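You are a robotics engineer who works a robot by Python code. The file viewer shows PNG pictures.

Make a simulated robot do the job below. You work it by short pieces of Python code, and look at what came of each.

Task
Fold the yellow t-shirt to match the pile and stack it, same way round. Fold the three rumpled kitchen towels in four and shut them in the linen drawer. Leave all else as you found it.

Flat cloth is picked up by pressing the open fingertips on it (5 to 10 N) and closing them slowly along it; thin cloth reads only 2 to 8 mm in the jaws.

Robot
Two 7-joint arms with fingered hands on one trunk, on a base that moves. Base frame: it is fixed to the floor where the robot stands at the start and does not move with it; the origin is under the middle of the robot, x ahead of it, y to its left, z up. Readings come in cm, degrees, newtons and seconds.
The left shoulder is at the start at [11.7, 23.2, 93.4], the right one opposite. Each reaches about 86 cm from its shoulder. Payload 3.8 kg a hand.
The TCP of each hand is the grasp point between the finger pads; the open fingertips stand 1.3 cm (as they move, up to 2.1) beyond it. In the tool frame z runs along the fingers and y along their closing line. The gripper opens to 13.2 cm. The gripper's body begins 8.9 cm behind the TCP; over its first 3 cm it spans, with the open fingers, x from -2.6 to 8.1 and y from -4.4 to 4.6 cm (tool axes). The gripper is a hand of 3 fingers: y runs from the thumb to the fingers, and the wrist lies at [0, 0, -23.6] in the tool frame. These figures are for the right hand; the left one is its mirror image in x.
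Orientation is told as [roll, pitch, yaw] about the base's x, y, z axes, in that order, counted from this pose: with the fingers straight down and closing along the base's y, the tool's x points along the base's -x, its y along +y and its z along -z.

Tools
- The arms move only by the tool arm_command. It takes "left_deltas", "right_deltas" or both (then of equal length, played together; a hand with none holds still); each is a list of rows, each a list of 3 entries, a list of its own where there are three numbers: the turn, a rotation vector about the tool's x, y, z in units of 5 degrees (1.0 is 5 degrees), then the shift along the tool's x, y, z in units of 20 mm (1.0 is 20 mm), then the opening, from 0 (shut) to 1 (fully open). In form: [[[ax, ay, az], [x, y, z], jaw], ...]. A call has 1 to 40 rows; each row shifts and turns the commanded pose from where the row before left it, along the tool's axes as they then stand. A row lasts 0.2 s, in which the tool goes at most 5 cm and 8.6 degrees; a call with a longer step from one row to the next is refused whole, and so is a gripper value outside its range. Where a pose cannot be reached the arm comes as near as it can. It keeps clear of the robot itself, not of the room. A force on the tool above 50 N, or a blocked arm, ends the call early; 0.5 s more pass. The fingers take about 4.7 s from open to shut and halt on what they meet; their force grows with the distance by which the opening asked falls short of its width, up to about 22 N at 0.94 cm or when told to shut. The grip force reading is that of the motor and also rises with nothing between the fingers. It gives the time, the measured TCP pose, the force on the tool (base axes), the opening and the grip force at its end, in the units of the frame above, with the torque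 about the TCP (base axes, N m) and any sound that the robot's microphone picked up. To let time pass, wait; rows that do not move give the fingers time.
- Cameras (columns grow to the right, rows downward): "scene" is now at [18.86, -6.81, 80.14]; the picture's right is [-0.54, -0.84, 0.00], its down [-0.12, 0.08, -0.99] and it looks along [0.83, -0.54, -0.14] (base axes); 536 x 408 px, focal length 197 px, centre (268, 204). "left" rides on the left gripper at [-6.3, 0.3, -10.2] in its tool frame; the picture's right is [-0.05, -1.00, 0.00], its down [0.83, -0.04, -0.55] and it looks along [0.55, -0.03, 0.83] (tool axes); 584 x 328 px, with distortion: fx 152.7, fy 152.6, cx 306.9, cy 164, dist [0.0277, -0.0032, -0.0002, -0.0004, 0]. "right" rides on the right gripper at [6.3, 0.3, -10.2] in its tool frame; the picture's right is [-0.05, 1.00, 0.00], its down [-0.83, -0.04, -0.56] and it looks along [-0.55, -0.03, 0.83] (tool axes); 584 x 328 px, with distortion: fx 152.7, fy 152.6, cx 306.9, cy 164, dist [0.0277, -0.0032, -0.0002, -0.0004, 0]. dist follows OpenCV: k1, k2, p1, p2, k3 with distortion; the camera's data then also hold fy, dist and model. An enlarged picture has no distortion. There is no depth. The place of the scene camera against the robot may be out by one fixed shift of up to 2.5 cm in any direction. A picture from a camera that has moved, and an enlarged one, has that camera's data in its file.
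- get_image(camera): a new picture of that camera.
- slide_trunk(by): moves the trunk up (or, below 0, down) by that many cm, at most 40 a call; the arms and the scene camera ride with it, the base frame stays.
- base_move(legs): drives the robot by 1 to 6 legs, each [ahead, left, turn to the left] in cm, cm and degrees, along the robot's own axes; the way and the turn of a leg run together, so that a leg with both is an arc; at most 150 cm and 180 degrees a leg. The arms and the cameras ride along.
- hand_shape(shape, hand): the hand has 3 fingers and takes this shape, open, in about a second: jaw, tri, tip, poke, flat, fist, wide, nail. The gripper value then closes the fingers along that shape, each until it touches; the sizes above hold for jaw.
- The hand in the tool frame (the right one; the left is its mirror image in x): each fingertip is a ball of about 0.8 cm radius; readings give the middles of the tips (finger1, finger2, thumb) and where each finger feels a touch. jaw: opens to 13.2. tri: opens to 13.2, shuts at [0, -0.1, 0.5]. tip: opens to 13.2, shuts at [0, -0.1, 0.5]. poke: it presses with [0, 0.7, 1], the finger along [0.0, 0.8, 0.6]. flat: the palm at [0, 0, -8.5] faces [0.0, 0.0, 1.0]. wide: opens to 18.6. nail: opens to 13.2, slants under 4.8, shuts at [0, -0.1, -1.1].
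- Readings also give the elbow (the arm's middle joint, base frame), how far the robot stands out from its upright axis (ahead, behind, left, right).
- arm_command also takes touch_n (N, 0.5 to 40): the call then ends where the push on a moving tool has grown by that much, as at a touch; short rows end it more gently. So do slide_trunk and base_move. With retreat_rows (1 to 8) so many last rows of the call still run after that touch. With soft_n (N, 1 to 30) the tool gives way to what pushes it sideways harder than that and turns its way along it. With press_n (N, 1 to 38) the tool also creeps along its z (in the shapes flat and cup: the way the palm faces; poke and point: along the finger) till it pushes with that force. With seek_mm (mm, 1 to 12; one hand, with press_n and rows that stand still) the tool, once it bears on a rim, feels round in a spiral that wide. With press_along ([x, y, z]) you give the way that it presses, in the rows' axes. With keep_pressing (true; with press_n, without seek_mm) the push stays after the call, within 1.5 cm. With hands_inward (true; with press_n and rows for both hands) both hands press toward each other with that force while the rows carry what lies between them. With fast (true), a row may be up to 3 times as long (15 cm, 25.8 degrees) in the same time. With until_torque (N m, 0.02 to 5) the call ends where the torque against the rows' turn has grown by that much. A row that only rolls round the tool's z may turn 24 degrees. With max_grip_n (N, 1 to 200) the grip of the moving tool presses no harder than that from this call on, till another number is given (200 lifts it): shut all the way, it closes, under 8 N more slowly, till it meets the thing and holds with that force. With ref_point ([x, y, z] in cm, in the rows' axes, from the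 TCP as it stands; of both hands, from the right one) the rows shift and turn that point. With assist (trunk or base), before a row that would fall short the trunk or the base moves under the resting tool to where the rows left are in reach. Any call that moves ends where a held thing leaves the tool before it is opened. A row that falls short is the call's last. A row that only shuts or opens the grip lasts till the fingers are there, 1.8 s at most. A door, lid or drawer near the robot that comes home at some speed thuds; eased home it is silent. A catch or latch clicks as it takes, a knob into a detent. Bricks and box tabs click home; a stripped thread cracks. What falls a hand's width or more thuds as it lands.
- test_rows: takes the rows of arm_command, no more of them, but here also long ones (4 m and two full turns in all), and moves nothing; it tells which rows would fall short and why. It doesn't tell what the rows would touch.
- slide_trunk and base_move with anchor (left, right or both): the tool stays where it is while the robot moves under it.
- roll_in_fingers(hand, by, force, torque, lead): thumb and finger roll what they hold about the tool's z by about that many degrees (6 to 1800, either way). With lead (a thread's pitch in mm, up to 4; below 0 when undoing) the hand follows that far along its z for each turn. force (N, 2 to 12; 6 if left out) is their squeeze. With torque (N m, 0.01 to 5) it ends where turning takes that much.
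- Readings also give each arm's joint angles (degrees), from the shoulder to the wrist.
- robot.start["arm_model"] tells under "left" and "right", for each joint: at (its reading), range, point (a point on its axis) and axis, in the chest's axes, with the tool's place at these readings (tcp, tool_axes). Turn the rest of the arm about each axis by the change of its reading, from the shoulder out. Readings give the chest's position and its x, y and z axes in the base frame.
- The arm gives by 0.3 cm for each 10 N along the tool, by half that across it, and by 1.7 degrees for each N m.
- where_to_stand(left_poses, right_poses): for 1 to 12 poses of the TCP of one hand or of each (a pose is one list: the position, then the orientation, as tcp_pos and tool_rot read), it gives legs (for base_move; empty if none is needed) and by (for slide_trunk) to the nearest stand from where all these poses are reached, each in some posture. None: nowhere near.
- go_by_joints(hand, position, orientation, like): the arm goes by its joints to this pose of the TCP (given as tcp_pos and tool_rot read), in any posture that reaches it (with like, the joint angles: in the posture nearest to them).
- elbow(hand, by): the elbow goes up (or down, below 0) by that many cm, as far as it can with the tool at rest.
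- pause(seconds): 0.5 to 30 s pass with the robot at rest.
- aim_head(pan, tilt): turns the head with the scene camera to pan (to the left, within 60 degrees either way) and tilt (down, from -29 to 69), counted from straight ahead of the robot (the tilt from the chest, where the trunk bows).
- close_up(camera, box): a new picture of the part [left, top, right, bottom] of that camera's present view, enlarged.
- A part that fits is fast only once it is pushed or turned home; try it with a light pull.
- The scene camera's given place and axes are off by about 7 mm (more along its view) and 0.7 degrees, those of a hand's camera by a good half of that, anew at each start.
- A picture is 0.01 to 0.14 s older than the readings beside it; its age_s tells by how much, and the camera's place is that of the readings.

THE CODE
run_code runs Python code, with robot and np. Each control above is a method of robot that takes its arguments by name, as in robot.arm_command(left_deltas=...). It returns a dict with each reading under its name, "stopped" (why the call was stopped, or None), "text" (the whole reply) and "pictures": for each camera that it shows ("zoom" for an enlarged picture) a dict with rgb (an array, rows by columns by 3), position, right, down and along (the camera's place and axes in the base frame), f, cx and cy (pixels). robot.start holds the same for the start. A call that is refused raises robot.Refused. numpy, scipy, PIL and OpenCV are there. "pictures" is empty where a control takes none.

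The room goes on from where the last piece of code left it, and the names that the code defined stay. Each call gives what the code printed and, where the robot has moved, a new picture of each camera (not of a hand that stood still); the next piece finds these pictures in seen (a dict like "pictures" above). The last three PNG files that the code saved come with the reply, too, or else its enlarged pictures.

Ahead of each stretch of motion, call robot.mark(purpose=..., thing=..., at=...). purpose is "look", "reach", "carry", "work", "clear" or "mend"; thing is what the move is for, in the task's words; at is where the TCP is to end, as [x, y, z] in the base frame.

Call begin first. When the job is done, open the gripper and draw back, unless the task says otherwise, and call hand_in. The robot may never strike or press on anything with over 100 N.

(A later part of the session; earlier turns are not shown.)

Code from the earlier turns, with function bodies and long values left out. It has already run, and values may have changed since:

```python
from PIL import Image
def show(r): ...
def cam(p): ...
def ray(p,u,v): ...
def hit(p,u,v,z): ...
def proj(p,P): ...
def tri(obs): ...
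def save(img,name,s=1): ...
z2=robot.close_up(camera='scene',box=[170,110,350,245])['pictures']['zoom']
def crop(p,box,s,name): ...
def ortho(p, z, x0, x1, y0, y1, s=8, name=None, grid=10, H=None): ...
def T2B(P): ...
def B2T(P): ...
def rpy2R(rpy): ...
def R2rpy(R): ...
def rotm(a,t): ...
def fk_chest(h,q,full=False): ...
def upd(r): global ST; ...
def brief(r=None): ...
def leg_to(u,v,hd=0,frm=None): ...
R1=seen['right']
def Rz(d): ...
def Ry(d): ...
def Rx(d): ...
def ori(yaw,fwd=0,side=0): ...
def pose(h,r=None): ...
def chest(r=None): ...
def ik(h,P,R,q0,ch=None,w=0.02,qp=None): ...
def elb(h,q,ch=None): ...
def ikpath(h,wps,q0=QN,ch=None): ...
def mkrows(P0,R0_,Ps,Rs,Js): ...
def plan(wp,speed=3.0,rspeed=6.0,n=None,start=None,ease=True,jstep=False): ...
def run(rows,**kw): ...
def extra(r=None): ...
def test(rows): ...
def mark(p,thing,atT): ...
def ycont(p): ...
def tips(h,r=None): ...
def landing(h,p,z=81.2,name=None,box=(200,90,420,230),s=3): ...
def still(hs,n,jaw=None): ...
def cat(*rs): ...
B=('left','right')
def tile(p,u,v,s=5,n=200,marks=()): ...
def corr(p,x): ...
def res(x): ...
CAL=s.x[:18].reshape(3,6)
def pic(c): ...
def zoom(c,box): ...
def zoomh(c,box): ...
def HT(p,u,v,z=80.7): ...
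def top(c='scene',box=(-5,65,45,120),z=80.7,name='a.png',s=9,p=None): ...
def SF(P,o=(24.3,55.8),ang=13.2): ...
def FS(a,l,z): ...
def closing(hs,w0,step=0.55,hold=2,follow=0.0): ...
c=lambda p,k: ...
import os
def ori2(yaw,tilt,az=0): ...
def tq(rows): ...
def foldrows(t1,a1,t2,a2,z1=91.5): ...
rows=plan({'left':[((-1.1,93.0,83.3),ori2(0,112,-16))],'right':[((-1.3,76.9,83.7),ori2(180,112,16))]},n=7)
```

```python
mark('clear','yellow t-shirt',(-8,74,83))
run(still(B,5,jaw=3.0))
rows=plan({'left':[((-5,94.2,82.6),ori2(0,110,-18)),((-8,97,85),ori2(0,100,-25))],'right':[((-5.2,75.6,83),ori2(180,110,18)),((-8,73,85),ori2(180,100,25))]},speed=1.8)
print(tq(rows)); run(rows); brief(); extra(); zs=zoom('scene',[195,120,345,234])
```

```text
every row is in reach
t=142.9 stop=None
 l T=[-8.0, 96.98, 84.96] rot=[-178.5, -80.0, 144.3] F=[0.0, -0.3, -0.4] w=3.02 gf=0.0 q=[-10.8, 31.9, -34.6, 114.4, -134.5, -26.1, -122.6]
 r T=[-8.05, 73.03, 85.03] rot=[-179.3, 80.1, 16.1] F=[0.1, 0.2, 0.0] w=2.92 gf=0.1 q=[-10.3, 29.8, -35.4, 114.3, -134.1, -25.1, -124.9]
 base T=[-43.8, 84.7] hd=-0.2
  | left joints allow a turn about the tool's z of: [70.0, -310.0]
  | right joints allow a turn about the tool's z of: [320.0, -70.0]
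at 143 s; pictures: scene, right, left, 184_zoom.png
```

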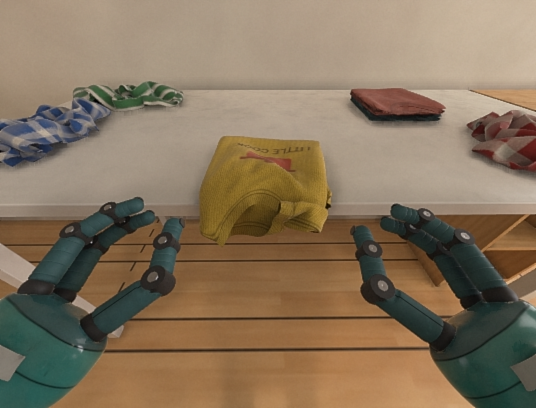

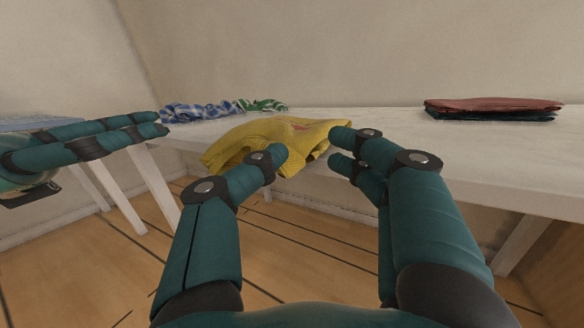

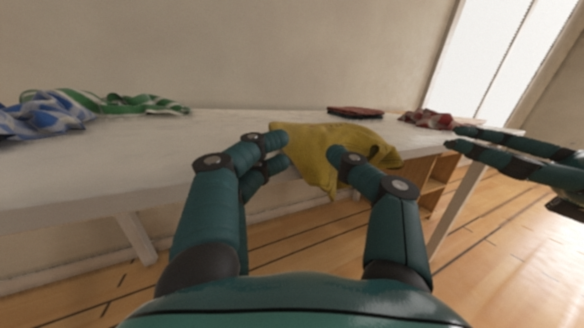

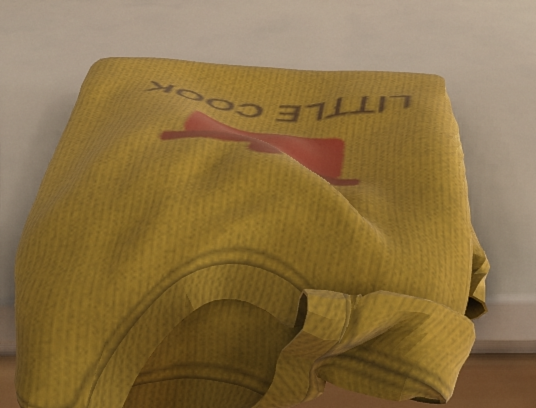

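```python
print(HT(zs,95,62,82),HT(zs,445,78,82))
mark('reach','folded yellow t-shirt',(15,78,90))
rows=plan({'left':[((-3,97,91),ori2(0,78,-45),3.4),((6,94.5,93.5),ori2(20,42,-30),3.4),((15,92.3,90),ori(0),3.4)],
           'right':[((-3,73,91.3),ori2(180,78,45),3.4),((6,75.5,93.8),ori2(160,42,30),3.4),((14.5,77.7,90.5),ori(180),3.4)]},speed=2.5,rspeed=7)
t=tq(rows); print(t)
if t.startswith('every'):
    run(rows); brief(); extra(); Rr=pic('right'); Ll=pic('left')
    ortho(Rr,81.8,-10,28,68,102,s=12,name='a.png',H=T2B,grid=5); ortho(Ll,81.8,-10,28,68,102,s=12,name='b.png',H=T2B,grid=5)
    save(np.hstack([np.array(Image.open('a.png')),np.array(Image.open('b.png'))]),'a.png'); os.remove('b.png')
```

```text
[18.8  94.97 82.  ] [16.8  74.33 82.  ]
every row is in reach
t=147.5 stop=None
 l T=[14.99, 92.25, 90.17] rot=[-0.2, -0.2, -9.0] F=[0.0, -0.2, -0.3] w=3.35 gf=0.0 q=[79.1, 19.9, -36.7, 56.1, -126.9, 103.7, -50.7]
 r T=[14.5, 77.86, 90.52] rot=[-0.1, -0.2, 170.9] F=[0.4, -0.1, 0.3] w=3.28 gf=0.0 q=[80.7, 18.5, -38.3, 54.9, -125.6, 103.6, -49.8]
 base T=[-43.8, 84.7] hd=-0.2
  | left joints allow a turn about the tool's z of: [120.0, -230.0]
  | right joints allow a turn about the tool's z of: [230.0, -120.0]
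at 147 s; pictures: scene, right, left, a.png
```

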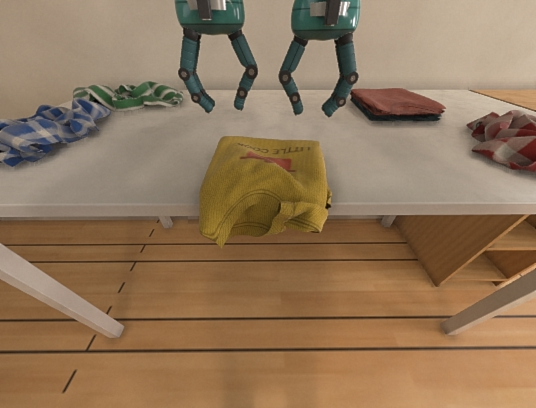

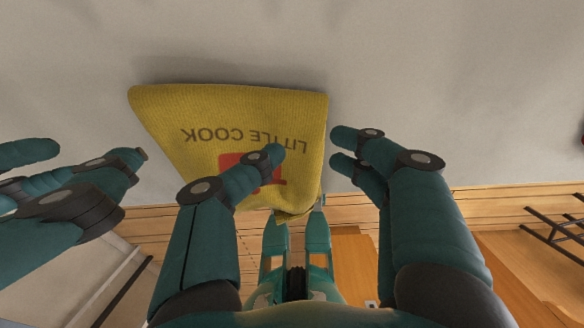

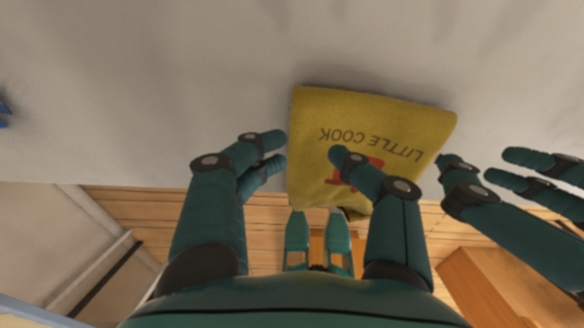

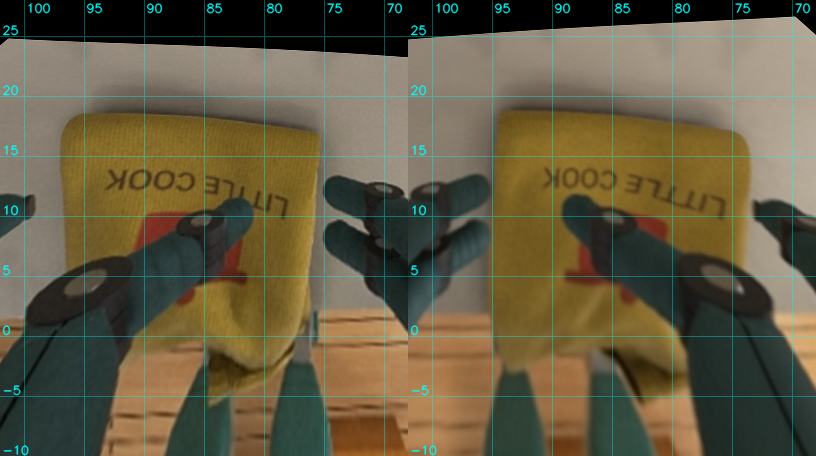

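```python
mark('reach','folded yellow t-shirt',(14.5,77.2,82.3))
rows=plan({'left':[((16,92.7,82.2),ori(-4),3.3)],'right':[((14.5,77.2,82.9),ori(176),3.3)]},speed=1.6)
run(rows); run(still(B,6),press_n=7); brief()
run(closing(B,3.3,follow=0.15),press_n=7); brief(); extra()
```

```text
t=151.0 stop=None
 l T=[15.95, 92.72, 81.98] rot=[0.0, -0.1, -13.4] F=[0.2, 0.2, 6.7] w=3.35 gf=0.1 q=[76.6, 16.4, -41.3, 44.4, -128.0, 92.1, -60.4]
 r T=[14.54, 77.26, 82.84] rot=[-0.3, 0.3, 167.1] F=[0.4, 0.9, 6.8] w=3.38 gf=0.0 q=[75.4, 16.9, -41.6, 50.9, -127.8, 94.5, -48.5]
 base T=[-43.8, 84.7] hd=-0.2
t=154.3 stop=None
 l T=[15.89, 92.08, 81.85] rot=[-0.1, -0.2, -13.6] F=[-1.2, -4.0, 7.0] w=1.12 gf=22.0 q=[77.0, 15.6, -41.6, 43.6, -128.0, 91.5, -60.3]
 r T=[14.55, 77.94, 82.65] rot=[-0.4, 0.4, 167.2] F=[0.6, 5.4, 7.6] w=1.12 gf=22.5 q=[75.9, 16.0, -41.9, 49.7, -127.8, 93.9, -48.6]
 base T=[-43.8, 84.7] hd=-0.2
  | left_mean force: [-1.43, -4.04, 6.4]
  | right_mean force: [0.48, 5.34, 7.06]
  | left joints allow a turn about the tool's z of: [110.0, -240.0]
  | right joints allow a turn about the tool's z of: [230.0, -120.0]
at 154 s; pictures: scene, right, left
```

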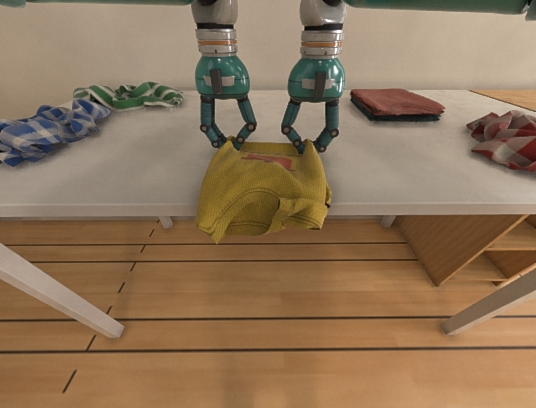

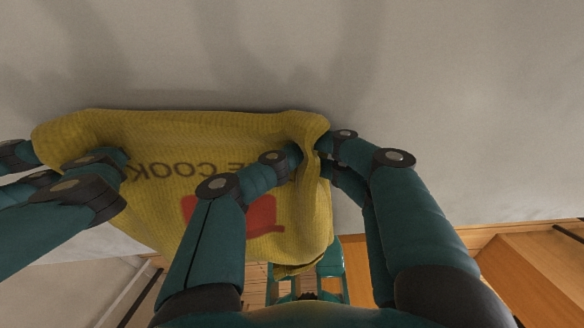

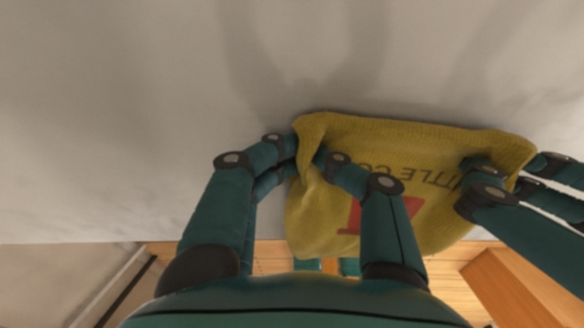

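```python
mark('carry','folded yellow t-shirt',(6,78,109))
rows=plan({'left':[((15,91.7,88),ori(-3,5)),((10.5,91.7,99),ori(-1,18)),((6,91.7,108.6),ori(0,30))],'right':[((13.9,78.1,88.7),ori(177,5)),((10.2,78.0,99.6),ori(179,18)),((6,78.0,109.2),ori(180,30))]},speed=2.2)
t=tq(rows); print(t)
if t.startswith('every'): run(rows); brief(); extra()
```

```text
every row is in reach
t=158.0 stop=None
 l T=[6.14, 91.85, 108.28] rot=[0.5, -29.8, -9.1] F=[-0.3, -1.6, -0.7] w=0.76 gf=22.2 q=[96.6, 48.3, -58.2, 112.2, -109.9, 99.1, -9.0]
 r T=[6.14, 77.88, 108.88] rot=[0.4, 29.9, 170.7] F=[0.4, 1.4, -0.6] w=0.54 gf=22.1 q=[97.7, 46.5, -58.1, 110.6, -109.8, 99.5, -9.3]
 base T=[-43.8, 84.7] hd=-0.2
  | left joints allow a turn about the tool's z of: [160.0, -190.0]
  | right joints allow a turn about the tool's z of: [190.0, -160.0]
at 158 s; pictures: scene, right, left
```

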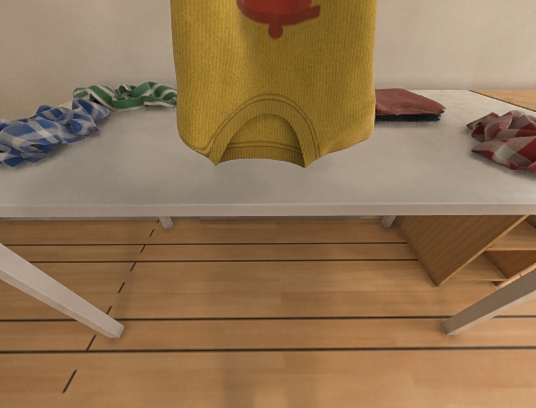

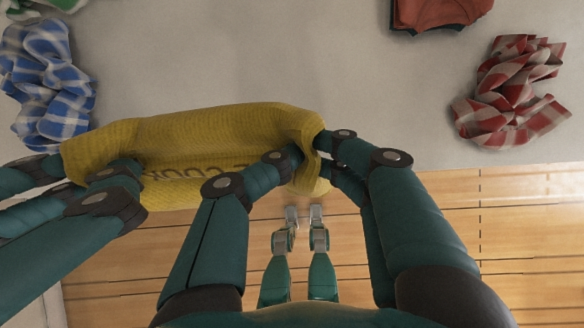

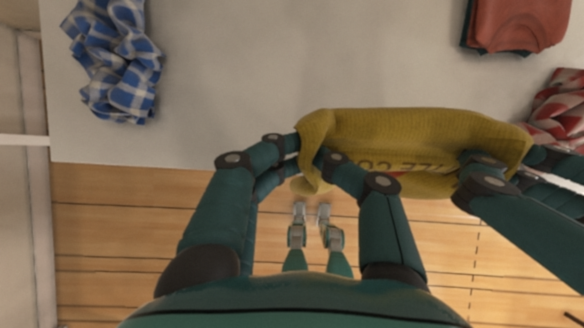

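```python
mark('carry','folded yellow t-shirt to the pile',(30,41,109))
upd(robot.base_move(legs=[leg_to(-19.5,47.6)])); brief(); extra()
Rr=pic('right'); Ll=pic('left')
ortho(Rr,82.8,20,65,28,68,s=11,name='a.png',H=T2B,grid=5); ortho(Ll,82.8,20,65,28,68,s=11,name='b.png',H=T2B,grid=5)
save(np.hstack([np.array(Image.open('a.png')),np.array(Image.open('b.png'))]),'a.png'); os.remove('b.png')
```

```text
t=162.1 stop=None
 l T=[30.43, 55.3, 108.2] rot=[0.6, -29.7, -8.9] F=[-0.2, -1.4, -0.5] w=0.76 gf=21.9 q=[96.5, 48.3, -58.2, 112.1, -109.9, 99.1, -9.1]
 r T=[30.48, 41.32, 108.78] rot=[0.4, 29.8, 170.9] F=[0.3, 1.3, -0.3] w=0.54 gf=22.0 q=[97.6, 46.4, -58.1, 110.6, -109.8, 99.5, -9.3]
 base T=[-19.8, 47.8] hd=0.2
at 162 s; pictures: scene, right, left, a.png
```

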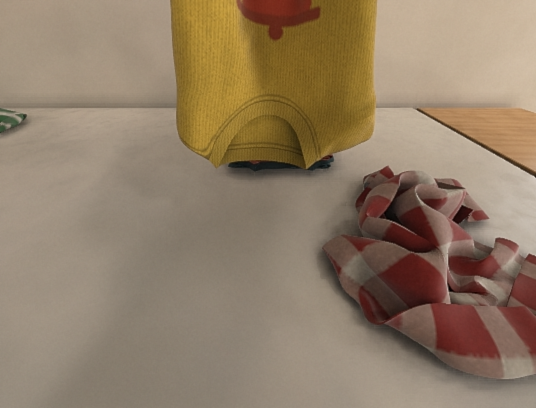

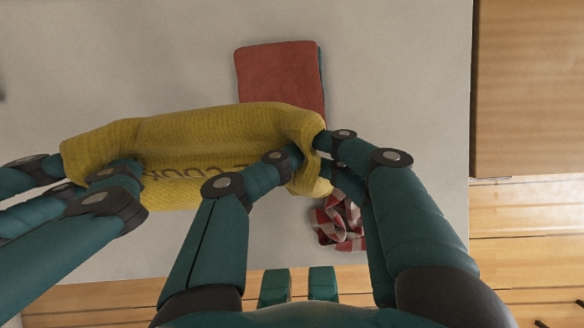

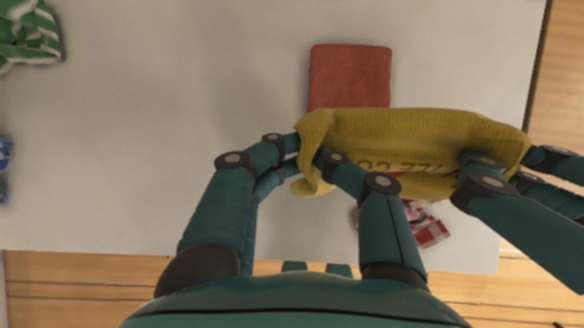

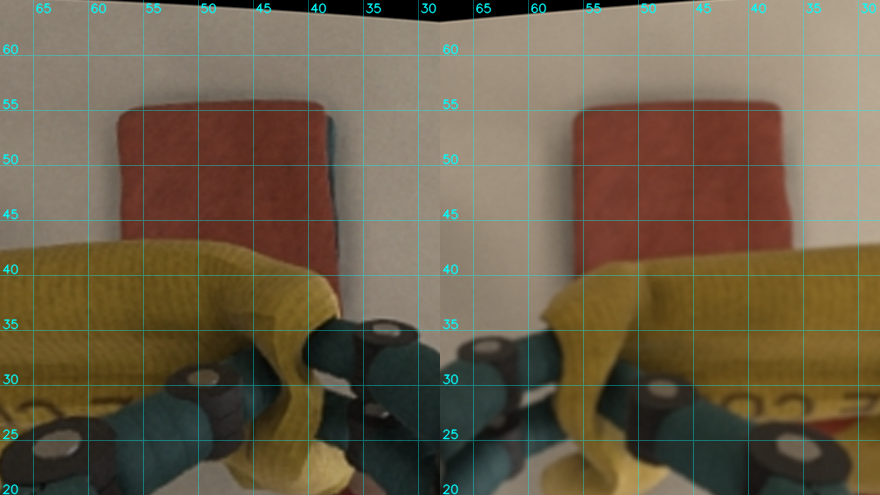

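```python
def sym(pts,vc,half,dz=0.5):
    return {'left':[((u,vc+half,z),ori(0,f)) for u,z,f in pts],'right':[((u,vc-half,z+dz),ori(180,f)) for u,z,f in pts]}
mark('carry','folded yellow t-shirt onto the pile',(53,40,86.5))
full=plan(sym([(34.5,104.5,30),(37.5,99.7,30),(45,93.3,31),(50.5,88.5,34),(53,85.8,36)],47.0,6.9),speed=1.7)
print(tq(full))
rows=plan(sym([(34.5,104.5,30),(37.5,99.7,30),(45,93.3,31)],47.0,6.9),speed=1.7)
run(rows); brief(); zs=zoom('scene',[180,60,360,200])
```

```text
every row is in reach
t=165.5 stop=None
 l T=[44.94, 53.86, 93.3] rot=[0.0, -31.0, -9.1] F=[-0.7, -2.2, -0.3] w=0.76 gf=21.7 q=[87.5, 34.6, -68.5, 77.6, -125.2, 74.8, -25.8]
 r T=[44.93, 40.14, 93.76] rot=[-0.2, 30.8, 170.9] F=[0.1, 2.1, 0.1] w=0.54 gf=22.2 q=[86.9, 36.8, -67.6, 79.2, -124.4, 74.7, -27.3]
 base T=[-19.8, 47.8] hd=0.2
at 166 s; pictures: scene, right, left, 204_zoom.png
```

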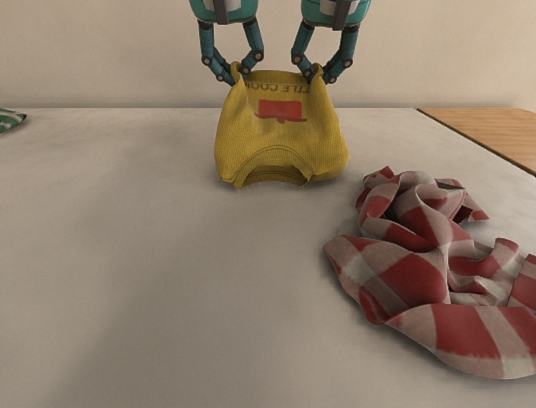

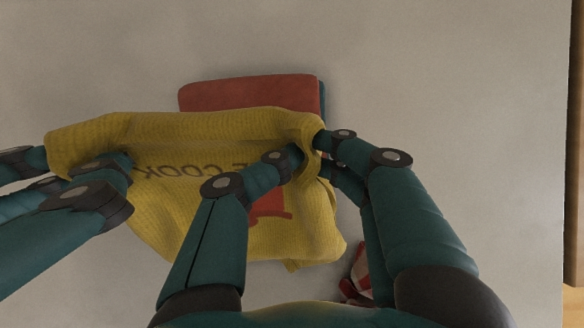

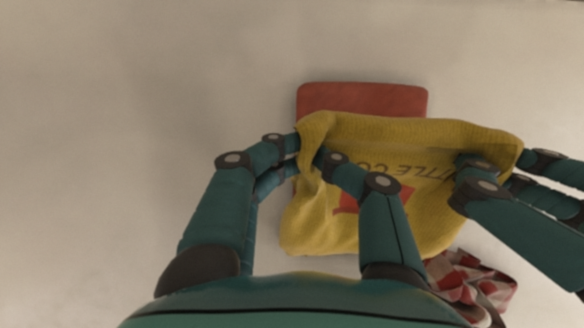

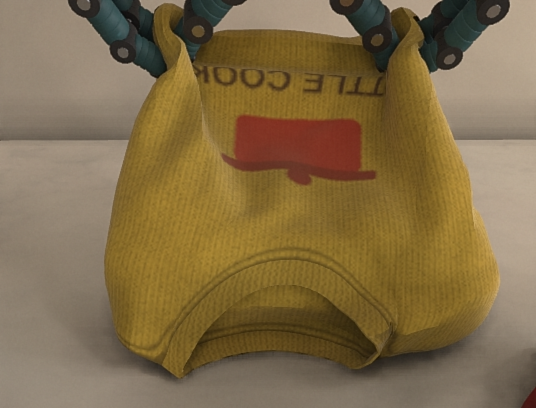

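```python
rows=plan(sym([(50.3,88.8,34),(53,85.9,36)],47.0,6.9),speed=1.6)
run(rows); brief(); zs=zoom('scene',[200,75,350,190]); Rr=pic('right'); Ll=pic('left')
print(HT(Rr,300,110,84.5))
```

```text
t=168.0 stop=None
 l T=[52.77, 53.86, 86.2] rot=[-0.3, -36.1, -9.4] F=[-3.0, -1.0, 6.2] w=0.76 gf=22.2 q=[85.1, 21.3, -71.1, 46.8, -128.8, 55.6, -37.1]
 r T=[52.81, 40.12, 87.03] rot=[0.0, 35.9, 170.8] F=[-5.2, 0.9, 11.6] w=0.58 gf=22.3 q=[85.0, 23.7, -70.3, 49.3, -128.5, 56.8, -37.7]
 base T=[-19.8, 47.8] hd=0.2
[57.01 40.47 84.5 ]
at 168 s; pictures: scene, right, left, 207_zoom.png
```

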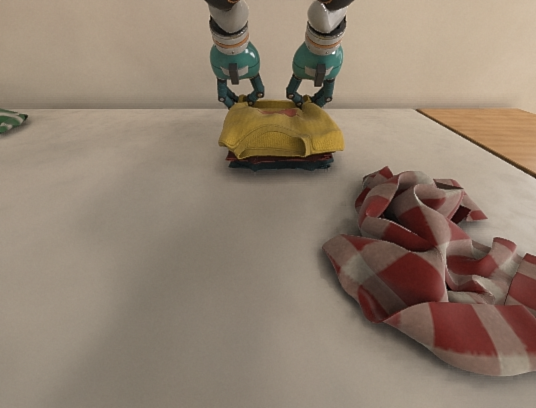

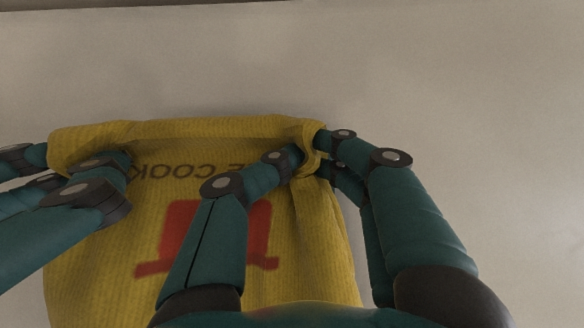

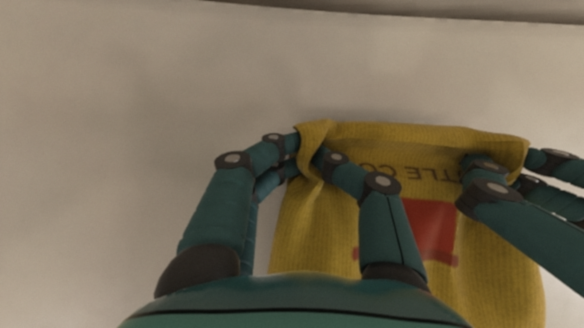

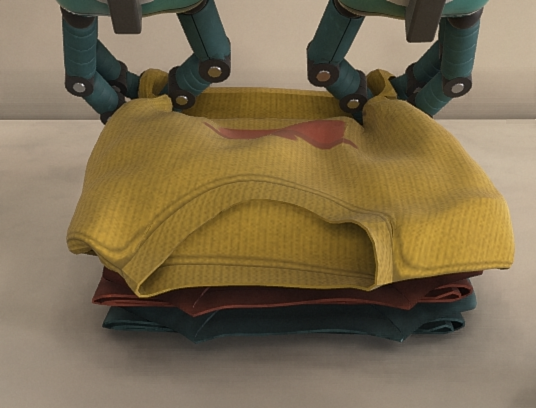

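```python
mark('clear','folded yellow t-shirt',(44,36,97))
rows=plan({'left':[((52.8,53.9,86.8),ori(0,36))],'right':[((52.8,40.1,87.7),ori(180,36))]},n=2)
run(rows)
run(plan({'left':[((52.8,55.0,86.9),ori(0,36),3.6)],'right':[((52.8,39.0,87.8),ori(180,36),3.6)]},n=6))
rows=plan({'left':[((51.5,55.5,92),ori(0,34)),((44,59,97),ori(0,25))],'right':[((51.5,38.5,92.8),ori(180,34)),((44,35,97.5),ori(180,25))]},speed=2.2)
run(rows); brief(); extra(); zs=zoom('scene',[200,75,350,190]); Rr=pic('right'); Ll=pic('left')
ortho(Rr,85,22,62,28,68,s=11,name='a.png',H=T2B,grid=5); ortho(Ll,85,22,62,28,68,s=11,name='b.png',H=T2B,grid=5)
save(np.hstack([np.array(Image.open('a.png')),np.array(Image.open('b.png'))]),'a.png'); os.remove('b.png'); save(zs['rgb'],'c.png')
```

```text
t=172.7 stop=None
 l T=[43.99, 59.08, 96.92] rot=[0.2, -25.0, -9.2] F=[0.1, -0.3, -0.2] w=3.71 gf=0.1 q=[89.3, 42.1, -65.6, 79.5, -114.7, 79.4, -33.2]
 r T=[43.96, 34.94, 97.48] rot=[0.3, 25.0, 171.0] F=[0.2, 0.3, 0.2] w=3.78 gf=0.1 q=[89.0, 44.0, -64.9, 80.4, -114.1, 79.6, -34.7]
 base T=[-19.8, 47.8] hd=0.2
  | left joints allow a turn about the tool's z of: [140.0, -230.0]
  | right joints allow a turn about the tool's z of: [230.0, -140.0]
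at 173 s; pictures: scene, right, left, a.png, c.png
```

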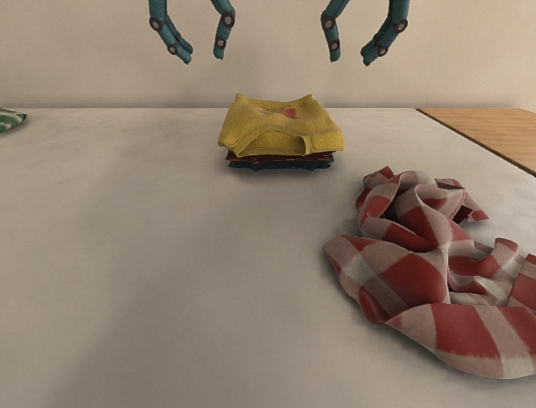

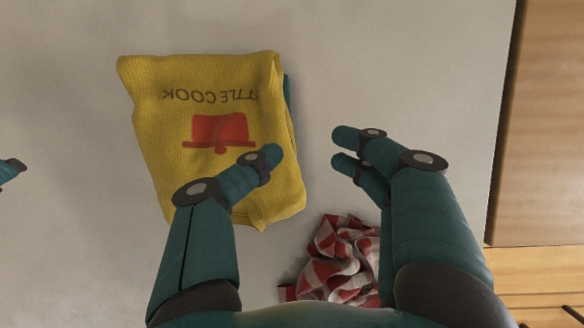

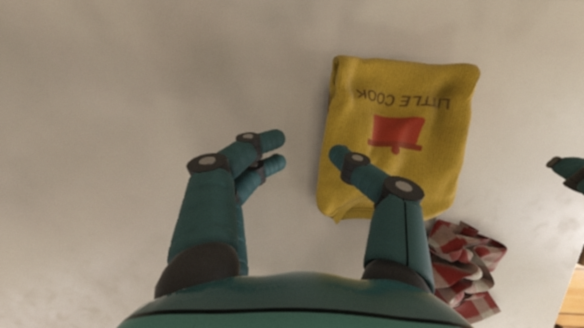

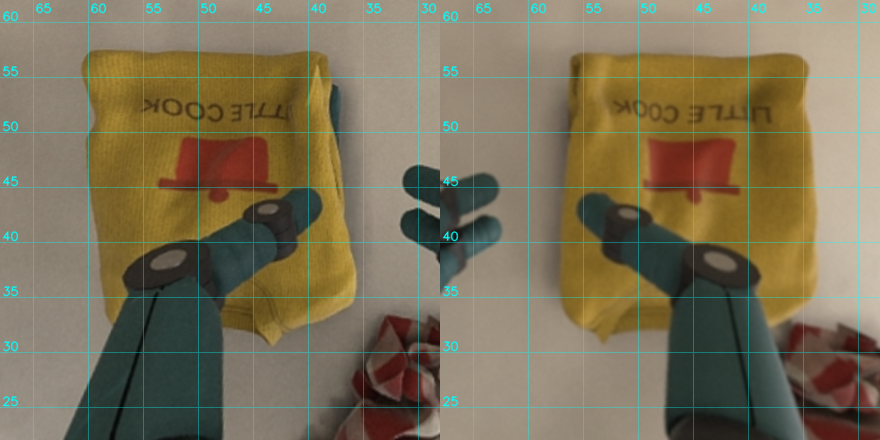

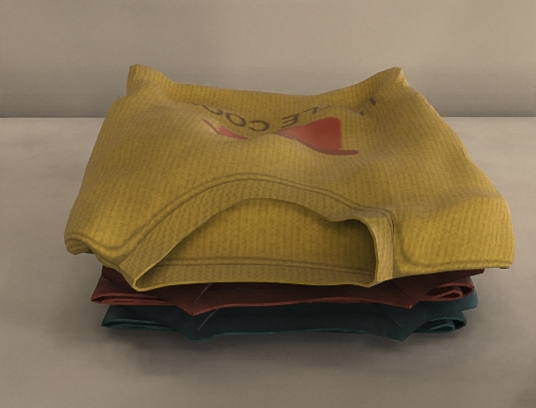

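```python
S=pic('scene')
for n,o in [('knob',[(Rr,221,150),(Ll,396,150)]),('potTL',[(Rr,192,115),(Ll,374,116)]),('potTR',[(Rr,246,112),(Ll,424,119)]),('corner L',[(Rr,120,57),(Ll,342,57)]),('corner R',[(Rr,272,52),(Ll,476,66)]),('K',[(Rr,165,94),(Ll,358,94)]),('neck',[(Rr,261,231),(S,307,156)])]:
    X,e=tri(o); print(n,B2T(X),e)
zs=zoom('scene',[300,150,536,400]); zr=zoom('right',[260,200,400,320]); zl=zoom('left',[400,205,530,328])
```

```text
knob [44.26 46.39 87.74] [0.02, 0.02]
potTL [48.9  49.89 87.08] [0.1, 0.1]
potTR [48.93 42.77 87.1 ] [0.14, 0.14]
corner L [55.19 55.55 88.75] [0.05, 0.05]
corner R [55.32 38.5  88.23] [0.01, 0.01]
K [51.55 52.61 87.35] [0.07, 0.07]
neck [30.51 42.78 84.81] [0.5, 0.5]
at 173 s; pictures: 219_zoom.png, 220_zoom.png, 221_zoom.png
```

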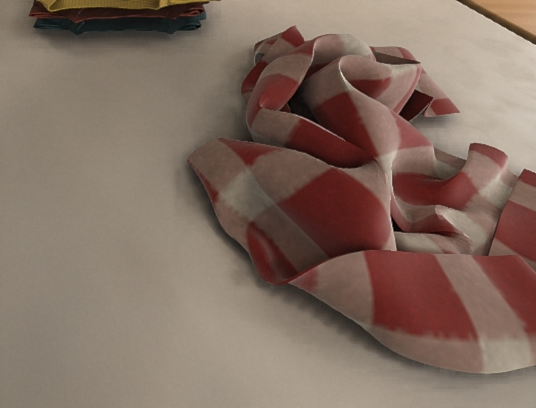

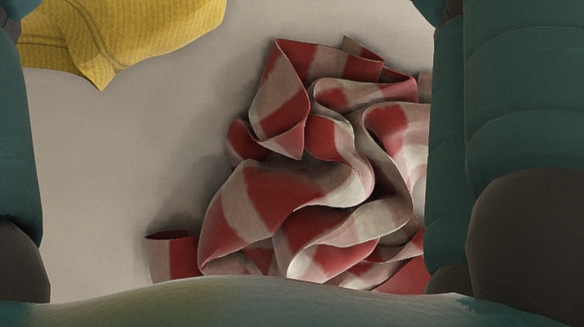

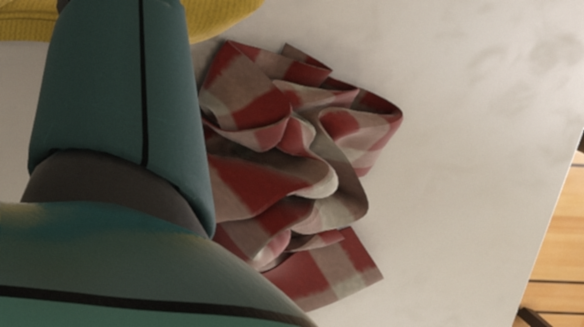

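```python
mark('reach','red kitchen towel',(22,26,100))
rows=plan({'left':[((32,52,101),ori(0,18),13.2),((25,46,100),ori(0,12,-12),13.2)],'right':[((32,28,101),ori(180,18),13.2),((22,24,100),ori(180,15),13.2)]},n=17)
print(tq(rows)); run(rows); brief()
Rr=pic('right'); Ll=pic('left')
def around(c,PT,half,p=None):
    "enlarged picture of camera c round the table-frame point PT, half = half width in cm"
    p=p or pic(c); X=T2B(PT); u,v=proj(p,X)[0]; d=np.linalg.norm(X-p['position']); h,w=p['rgb'].shape[:2]
    a=half*p['f']/max((X-p['position'])@p['along'],0.5*d); b=a*h/w
    a=min(a,w/2); b=min(b,h/2); u=np.clip(u,a,w-a); v=np.clip(v,b,h-b)
    return zoom(c,[u-a,v-b,u+a,v+b])
zr=around('right',(17,30,83),29); zl=around('left',(17,30,83),29)
save(zr['rgb'],'a.png',1.7); save(zl['rgb'],'b.png',1.7)
```

```text
every row is in reach
t=176.5 stop=None
 l T=[25.06, 45.98, 100.18] rot=[-12.3, -11.8, -8.0] F=[0.0, -0.3, -0.2] w=13.14 gf=0.1 q=[88.8, 37.5, -57.4, 106.7, -102.6, 90.3, -5.2]
 r T=[21.99, 24.02, 100.04] rot=[-0.2, 15.0, 171.0] F=[-0.1, 0.5, 0.1] w=13.03 gf=0.0 q=[78.1, 78.6, -54.4, 128.5, -95.8, 87.3, -21.9]
 base T=[-19.8, 47.8] hd=0.2
at 177 s; pictures: scene, right, left, a.png, b.png
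```

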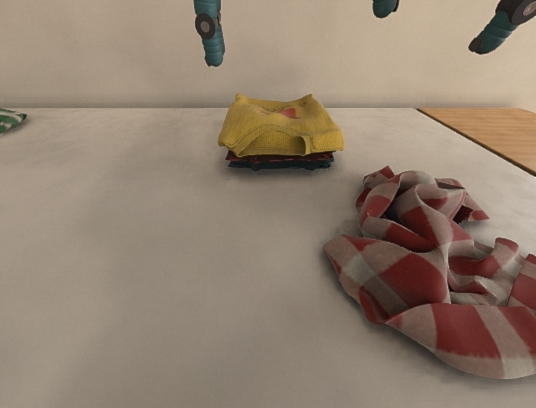

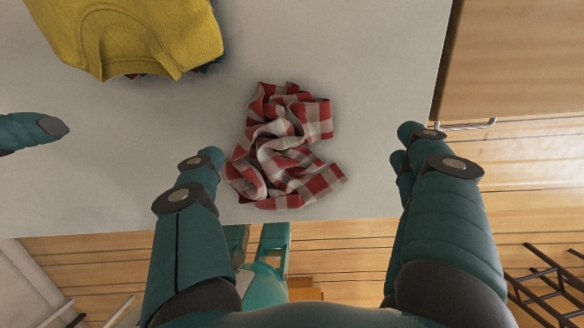

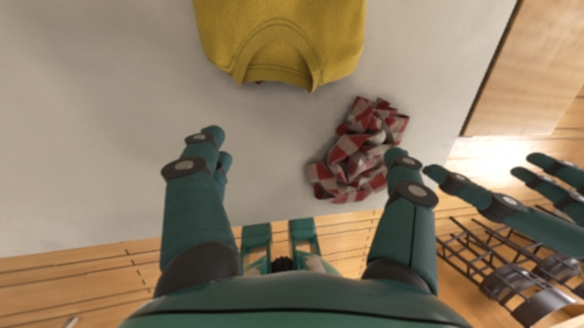

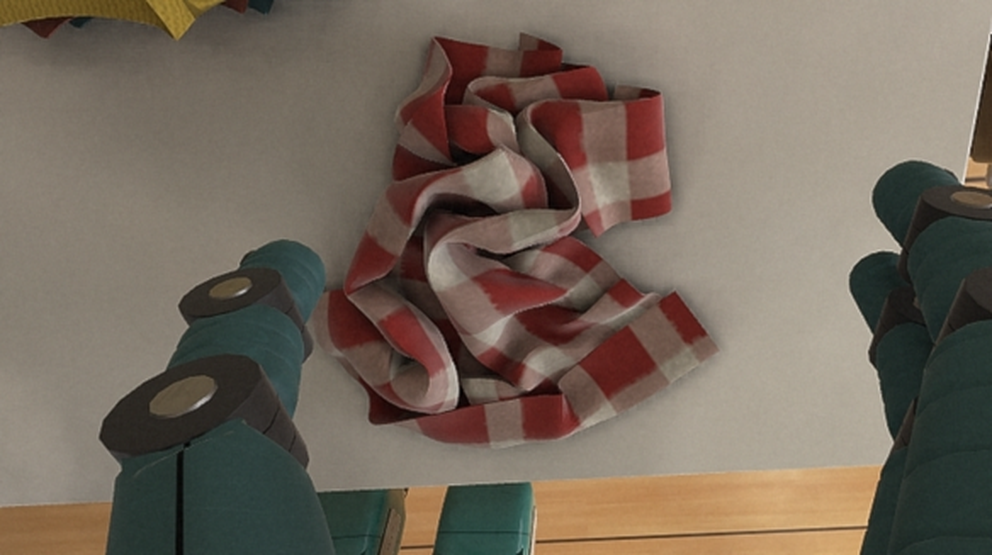

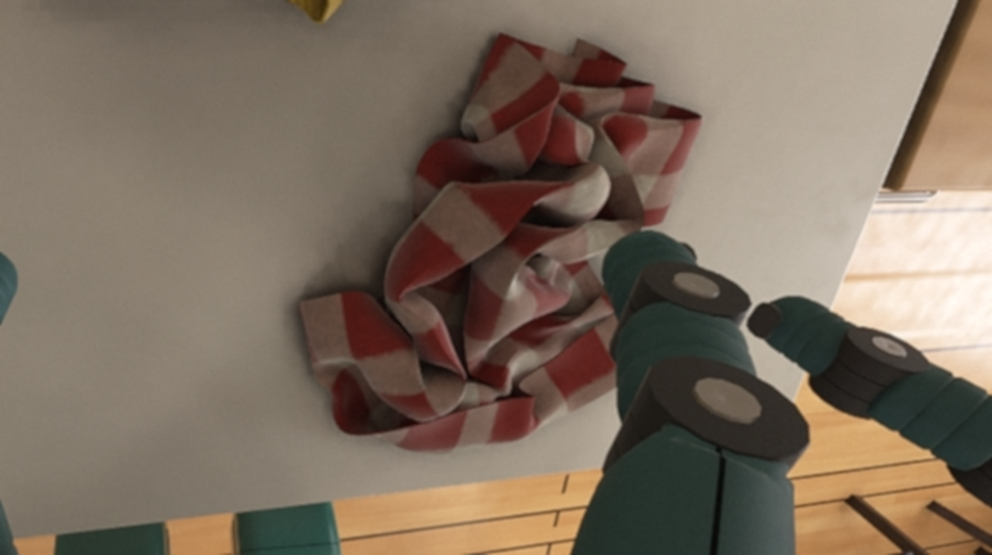

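```python
z1_=zoom('right',[245,72,345,150]); z2_=zoom('right',[255,140,355,215]); z3_=zoom('scene',[350,155,500,270])
save(z1_['rgb'],'a.png',1.5); save(z2_['rgb'],'b.png',1.5); save(z3_['rgb'],'c.png',1.5)
```

```text
at 177 s; pictures: a.png, b.png, c.png
```

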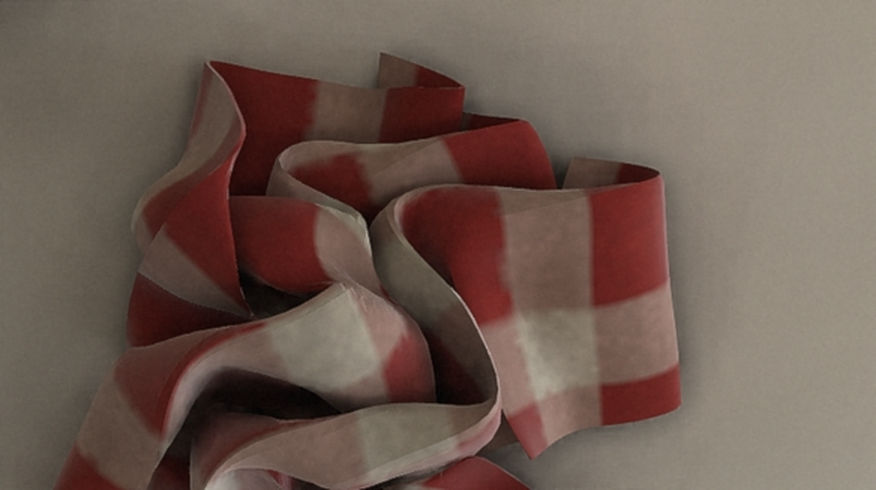

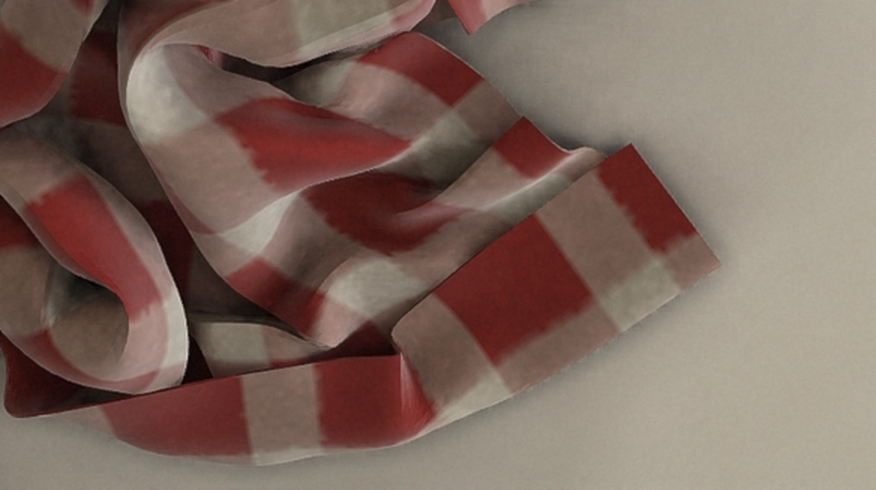

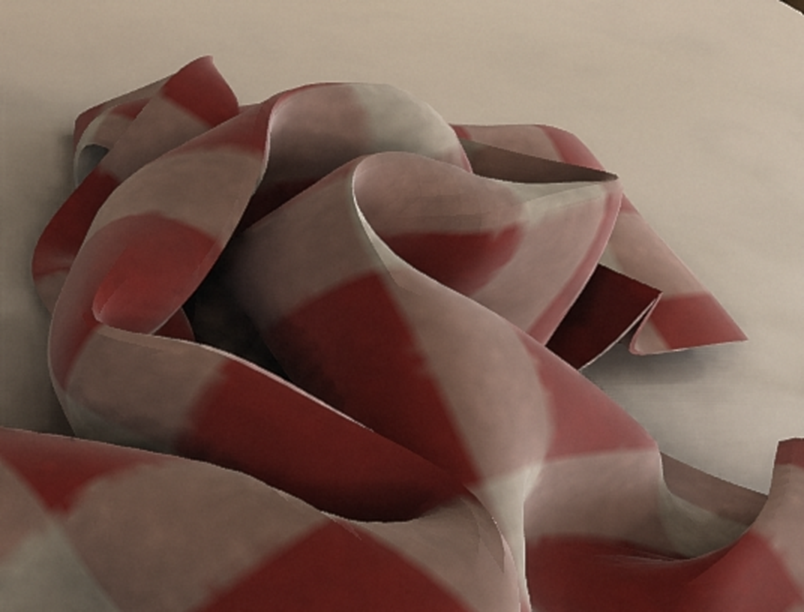

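```python
z2c=corr(z2,CAL[0]); R1c=corr(R1,CAL[2]); S=pic('scene')
def T3(*o):
    X,e=tri(o); return B2T(X).round(1),e
print('corner',T3((z2_,632/1.5,143/1.5),(z2c,410,283)), T3((z2_,632/1.5,143/1.5),(z2c,410,283),(R1c,133,100)))
print('fold end',T3((z2_,719/1.5,265/1.5),(z2c,437,308)))
print('edge',T3((z2_,395/1.5,332/1.5),(z2c,277,296)))
print('under ridge',T3((z2_,525/1.5,117/1.5),(z2c,378,255)))
print('b',T3((z1_,380/1.5,53/1.5),(zl,578/1.7,39/1.7)),'d',T3((z1_,210/1.5,62/1.5),(zl,502/1.7,33/1.7)))
print('ridge top',T3((z2_,140/1.5,70/1.5),(z3_,355/1.5,165/1.5)))
print(proj(S,T2B(T3((z2_,632/1.5,143/1.5),(z2c,410,283))[0])))
save(z2['rgb'][200:360,220:470],'a.png',3)
```

```text
corner (array([14.9, 18.8, 80.2]), [0.1, 0.1]) (array([11.8, 18.5, 79.8]), [2.81, 1.95, 3.74])
fold end (array([11., 16., 81.]), [0.17, 0.17])
edge (array([ 8.7, 26.8, 80.5]), [0.01, 0.01])
under ridge (array([16.3, 22. , 81.3]), [0.28, 0.28])
b (array([30. , 27.4, 81.3]), [0.01, 0.01]) d (array([30. , 31.9, 81.3]), [0.05, 0.05])
ridge top (array([19.6, 31.9, 86.9]), [0.2, 0.2])
[[524.14 258.57]]
at 177 s; pictures: a.png
```

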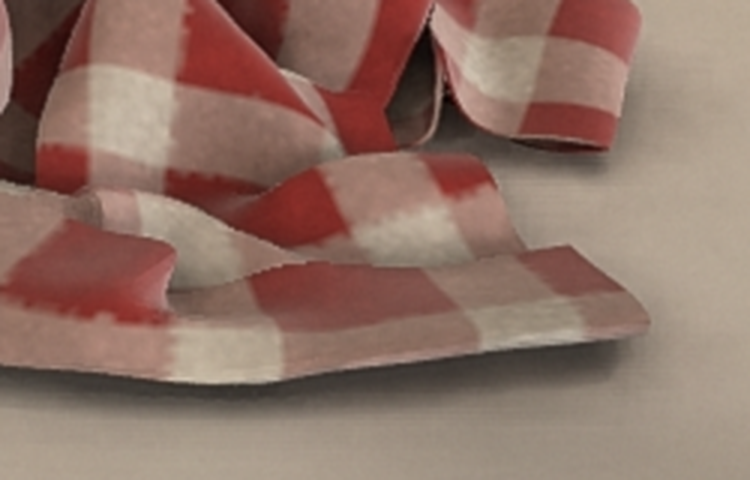

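```python
z4_=zoom('scene',[416,215,536,306]); save(z4_['rgb'],'a.png',1.3)
for z in (80.3,81,82,83): 
    X=hit(z2_,632/1.5,143/1.5,z); print(z,B2T(X),proj(z4_,X)*1.3)
```

```text
80.3 [14.91 18.89 80.3 ] [[627.36 250.7 ]]
81 [15.14 19.   81.  ] [[641.84 220.47]]
82 [15.48 19.16 82.  ] [[663.23 175.84]]
83 [15.81 19.32 83.  ] [[685.47 129.44]]
at 177 s; pictures: a.png
```

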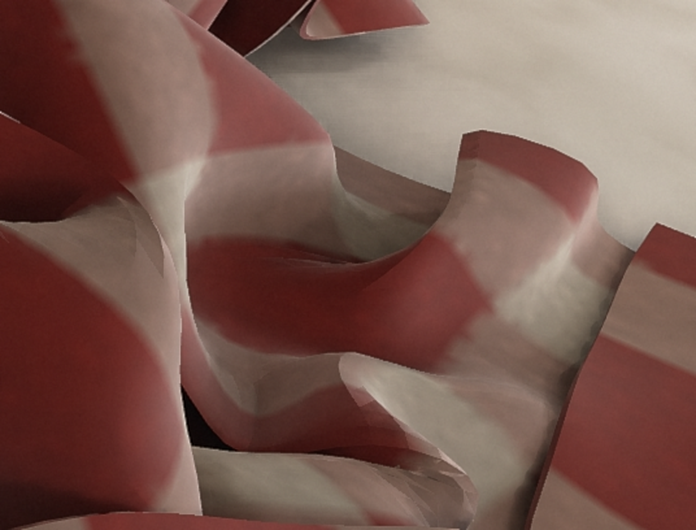

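```python
mark('reach','red kitchen towel, corner',(12.1,20.3,82.6))
rows=plan({'right':[((14,21,91),ori(208,4),2.6),((12.1,20.3,84.6),ori(219),2.6)]},n=20)
print(tq(rows)); run(rows); brief()
landing('right',pic('right'),z=80.9,name='a.png',s=3);
```

```text
every row is in reach
t=180.9 stop=None
 l T=[25.08, 45.99, 100.18] rot=[-12.3, -11.8, -8.0] F=[0.0, -0.3, -0.3] w=13.14 gf=0.1 q=[88.8, 37.5, -57.4, 106.6, -102.6, 90.3, -5.3]
 r T=[12.12, 20.42, 84.63] rot=[-0.2, 0.0, -150.5] F=[0.1, 0.3, -0.3] w=2.63 gf=0.1 q=[58.7, 81.1, -64.2, 132.9, -104.3, 76.8, -61.9]
 base T=[-19.8, 47.8] hd=0.2
at 181 s; pictures: scene, right, a.png
```

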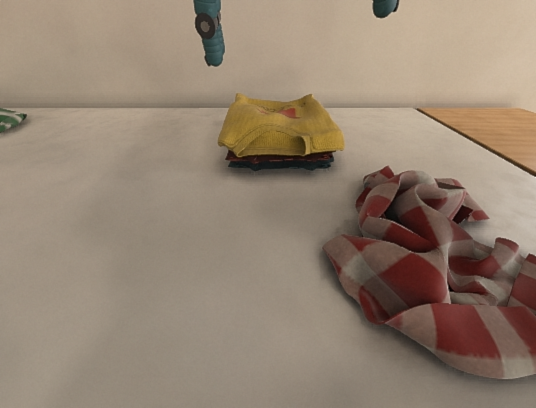

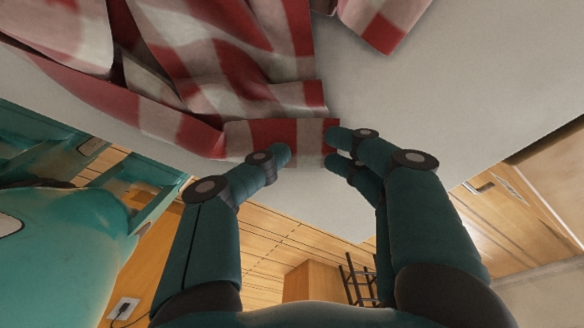

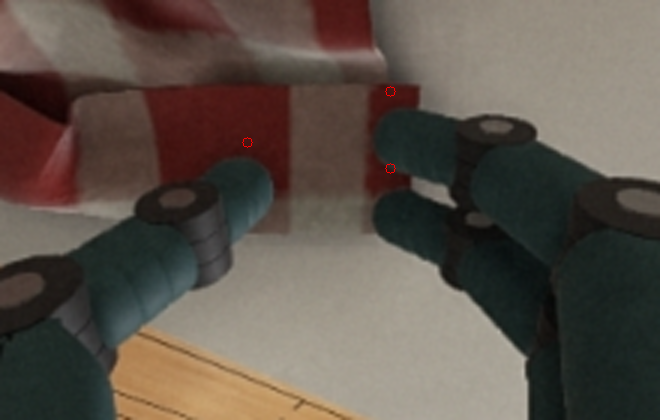

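```python
run(plan({'right':[((12.3,20.0,82.5),ori(219),2.6)]},n=3)); run(still(['right'],5),press_n=2.5); brief()
run(closing(['right'],2.6,step=0.5,follow=0.25),press_n=2.5); brief()
mark('work','shake out the red kitchen towel',(12,20.5,92))
run(plan({'right':[((12,20.5,92),ori(215))]},speed=2)); brief(); zr=zoom('right',[200,60,420,230])
```

```text
t=183.2 stop=None
 l T=[25.07, 45.99, 100.18] rot=[-12.3, -11.8, -8.0] F=[0.0, -0.3, -0.4] w=13.14 gf=0.0 q=[88.8, 37.5, -57.4, 106.6, -102.6, 90.3, -5.3]
 r T=[12.28, 19.97, 82.13] rot=[-0.2, 0.0, -150.1] F=[-0.1, 0.4, 0.7] w=2.63 gf=0.1 q=[56.1, 79.7, -65.7, 130.6, -107.9, 74.7, -63.2]
 base T=[-19.8, 47.8] hd=0.2
t=184.9 stop=None
 l T=[25.05, 46.02, 100.17] rot=[-12.3, -11.8, -8.0] F=[0.0, -0.3, -0.3] w=13.14 gf=0.0 q=[88.8, 37.5, -57.4, 106.6, -102.6, 90.3, -5.3]
 r T=[12.02, 20.37, 82.2] rot=[-0.1, 0.1, -150.0] F=[-0.7, 0.4, 7.0] w=0.00 gf=11.1 q=[56.1, 79.3, -65.7, 131.3, -108.3, 75.1, -62.2]
 base T=[-19.8, 47.8] hd=0.2
t=186.8 stop=None
 l T=[25.08, 45.98, 100.13] rot=[-12.3, -11.8, -8.0] F=[0.1, -0.3, -0.3] w=13.14 gf=0.1 q=[88.8, 37.5, -57.4, 106.6, -102.6, 90.3, -5.3]
 r T=[11.9, 20.48, 91.78] rot=[-0.1, -0.2, -154.1] F=[-0.1, 0.3, -0.1] w=0.00 gf=2.9 q=[64.7, 85.9, -57.2, 136.4, -92.2, 82.8, -58.7]
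 base T=[-19.8, 47.8] hd=0.2
at 187 s; pictures: scene, right, 244_zoom.png
```

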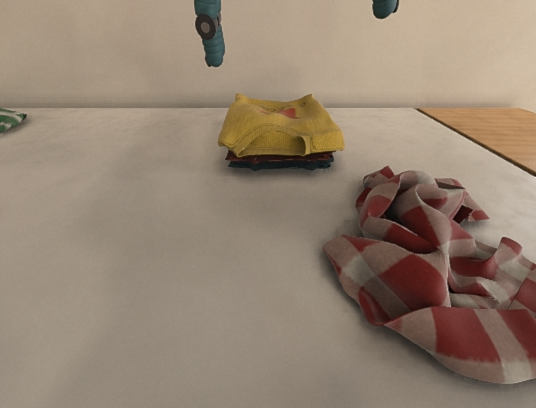

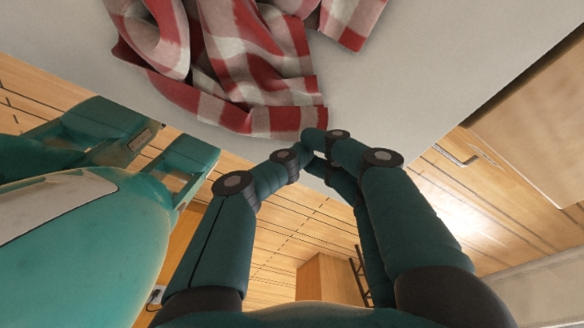

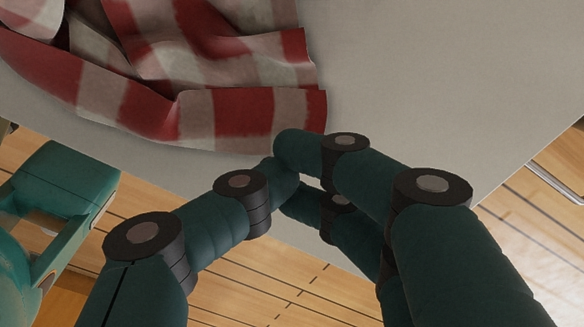

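```python
A=HT(zr,325,90,81.0); E=HT(zr,178,92,81); print(A,E)
d=(E-A)[:2]; d/=np.linalg.norm(d); n=np.array([-d[1],d[0]]); print(d,n)
c=A[:2]+3.7*d+1.6*n; print(c)
mark('mend','red kitchen towel, corner',(c[0],c[1],82.1))
run(plan({'right':[((c[0],c[1],82.6),ori(219),4.6)]},n=9)); run(still(['right'],6),press_n=7); brief()
run(closing(['right'],4.6,step=0.5,follow=0.0),press_n=7); brief(); zr=zoom('right',[200,60,420,230])
```

```text
[13.78 18.63 81.  ] [ 8.64 26.63 81.  ]
[-0.54  0.84] [-0.84 -0.54]
[10.43 20.87]
t=190.7 stop=None
 l T=[25.02, 45.99, 100.15] rot=[-12.3, -11.8, -8.0] F=[0.0, -0.4, -0.3] w=13.14 gf=0.0 q=[88.8, 37.5, -57.4, 106.6, -102.6, 90.3, -5.3]
 r T=[10.51, 20.91, 82.1] rot=[0.1, 0.2, -150.5] F=[-0.5, 0.6, 7.4] w=4.43 gf=0.0 q=[55.2, 79.5, -65.9, 134.4, -110.2, 75.5, -58.9]
 base T=[-19.8, 47.8] hd=0.2
t=194.3 stop=None
 l T=[25.02, 45.98, 100.19] rot=[-12.3, -11.8, -8.0] F=[0.1, -0.3, -0.3] w=13.14 gf=0.1 q=[88.8, 37.5, -57.4, 106.7, -102.6, 90.3, -5.2]
 r T=[10.53, 20.84, 81.86] rot=[0.2, 0.1, -150.5] F=[-0.8, -0.6, 7.7] w=1.19 gf=22.1 q=[54.9, 79.3, -66.0, 134.2, -110.7, 75.5, -58.8]
 base T=[-19.8, 47.8] hd=0.2
at 194 s; pictures: scene, right, 249_zoom.png
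```

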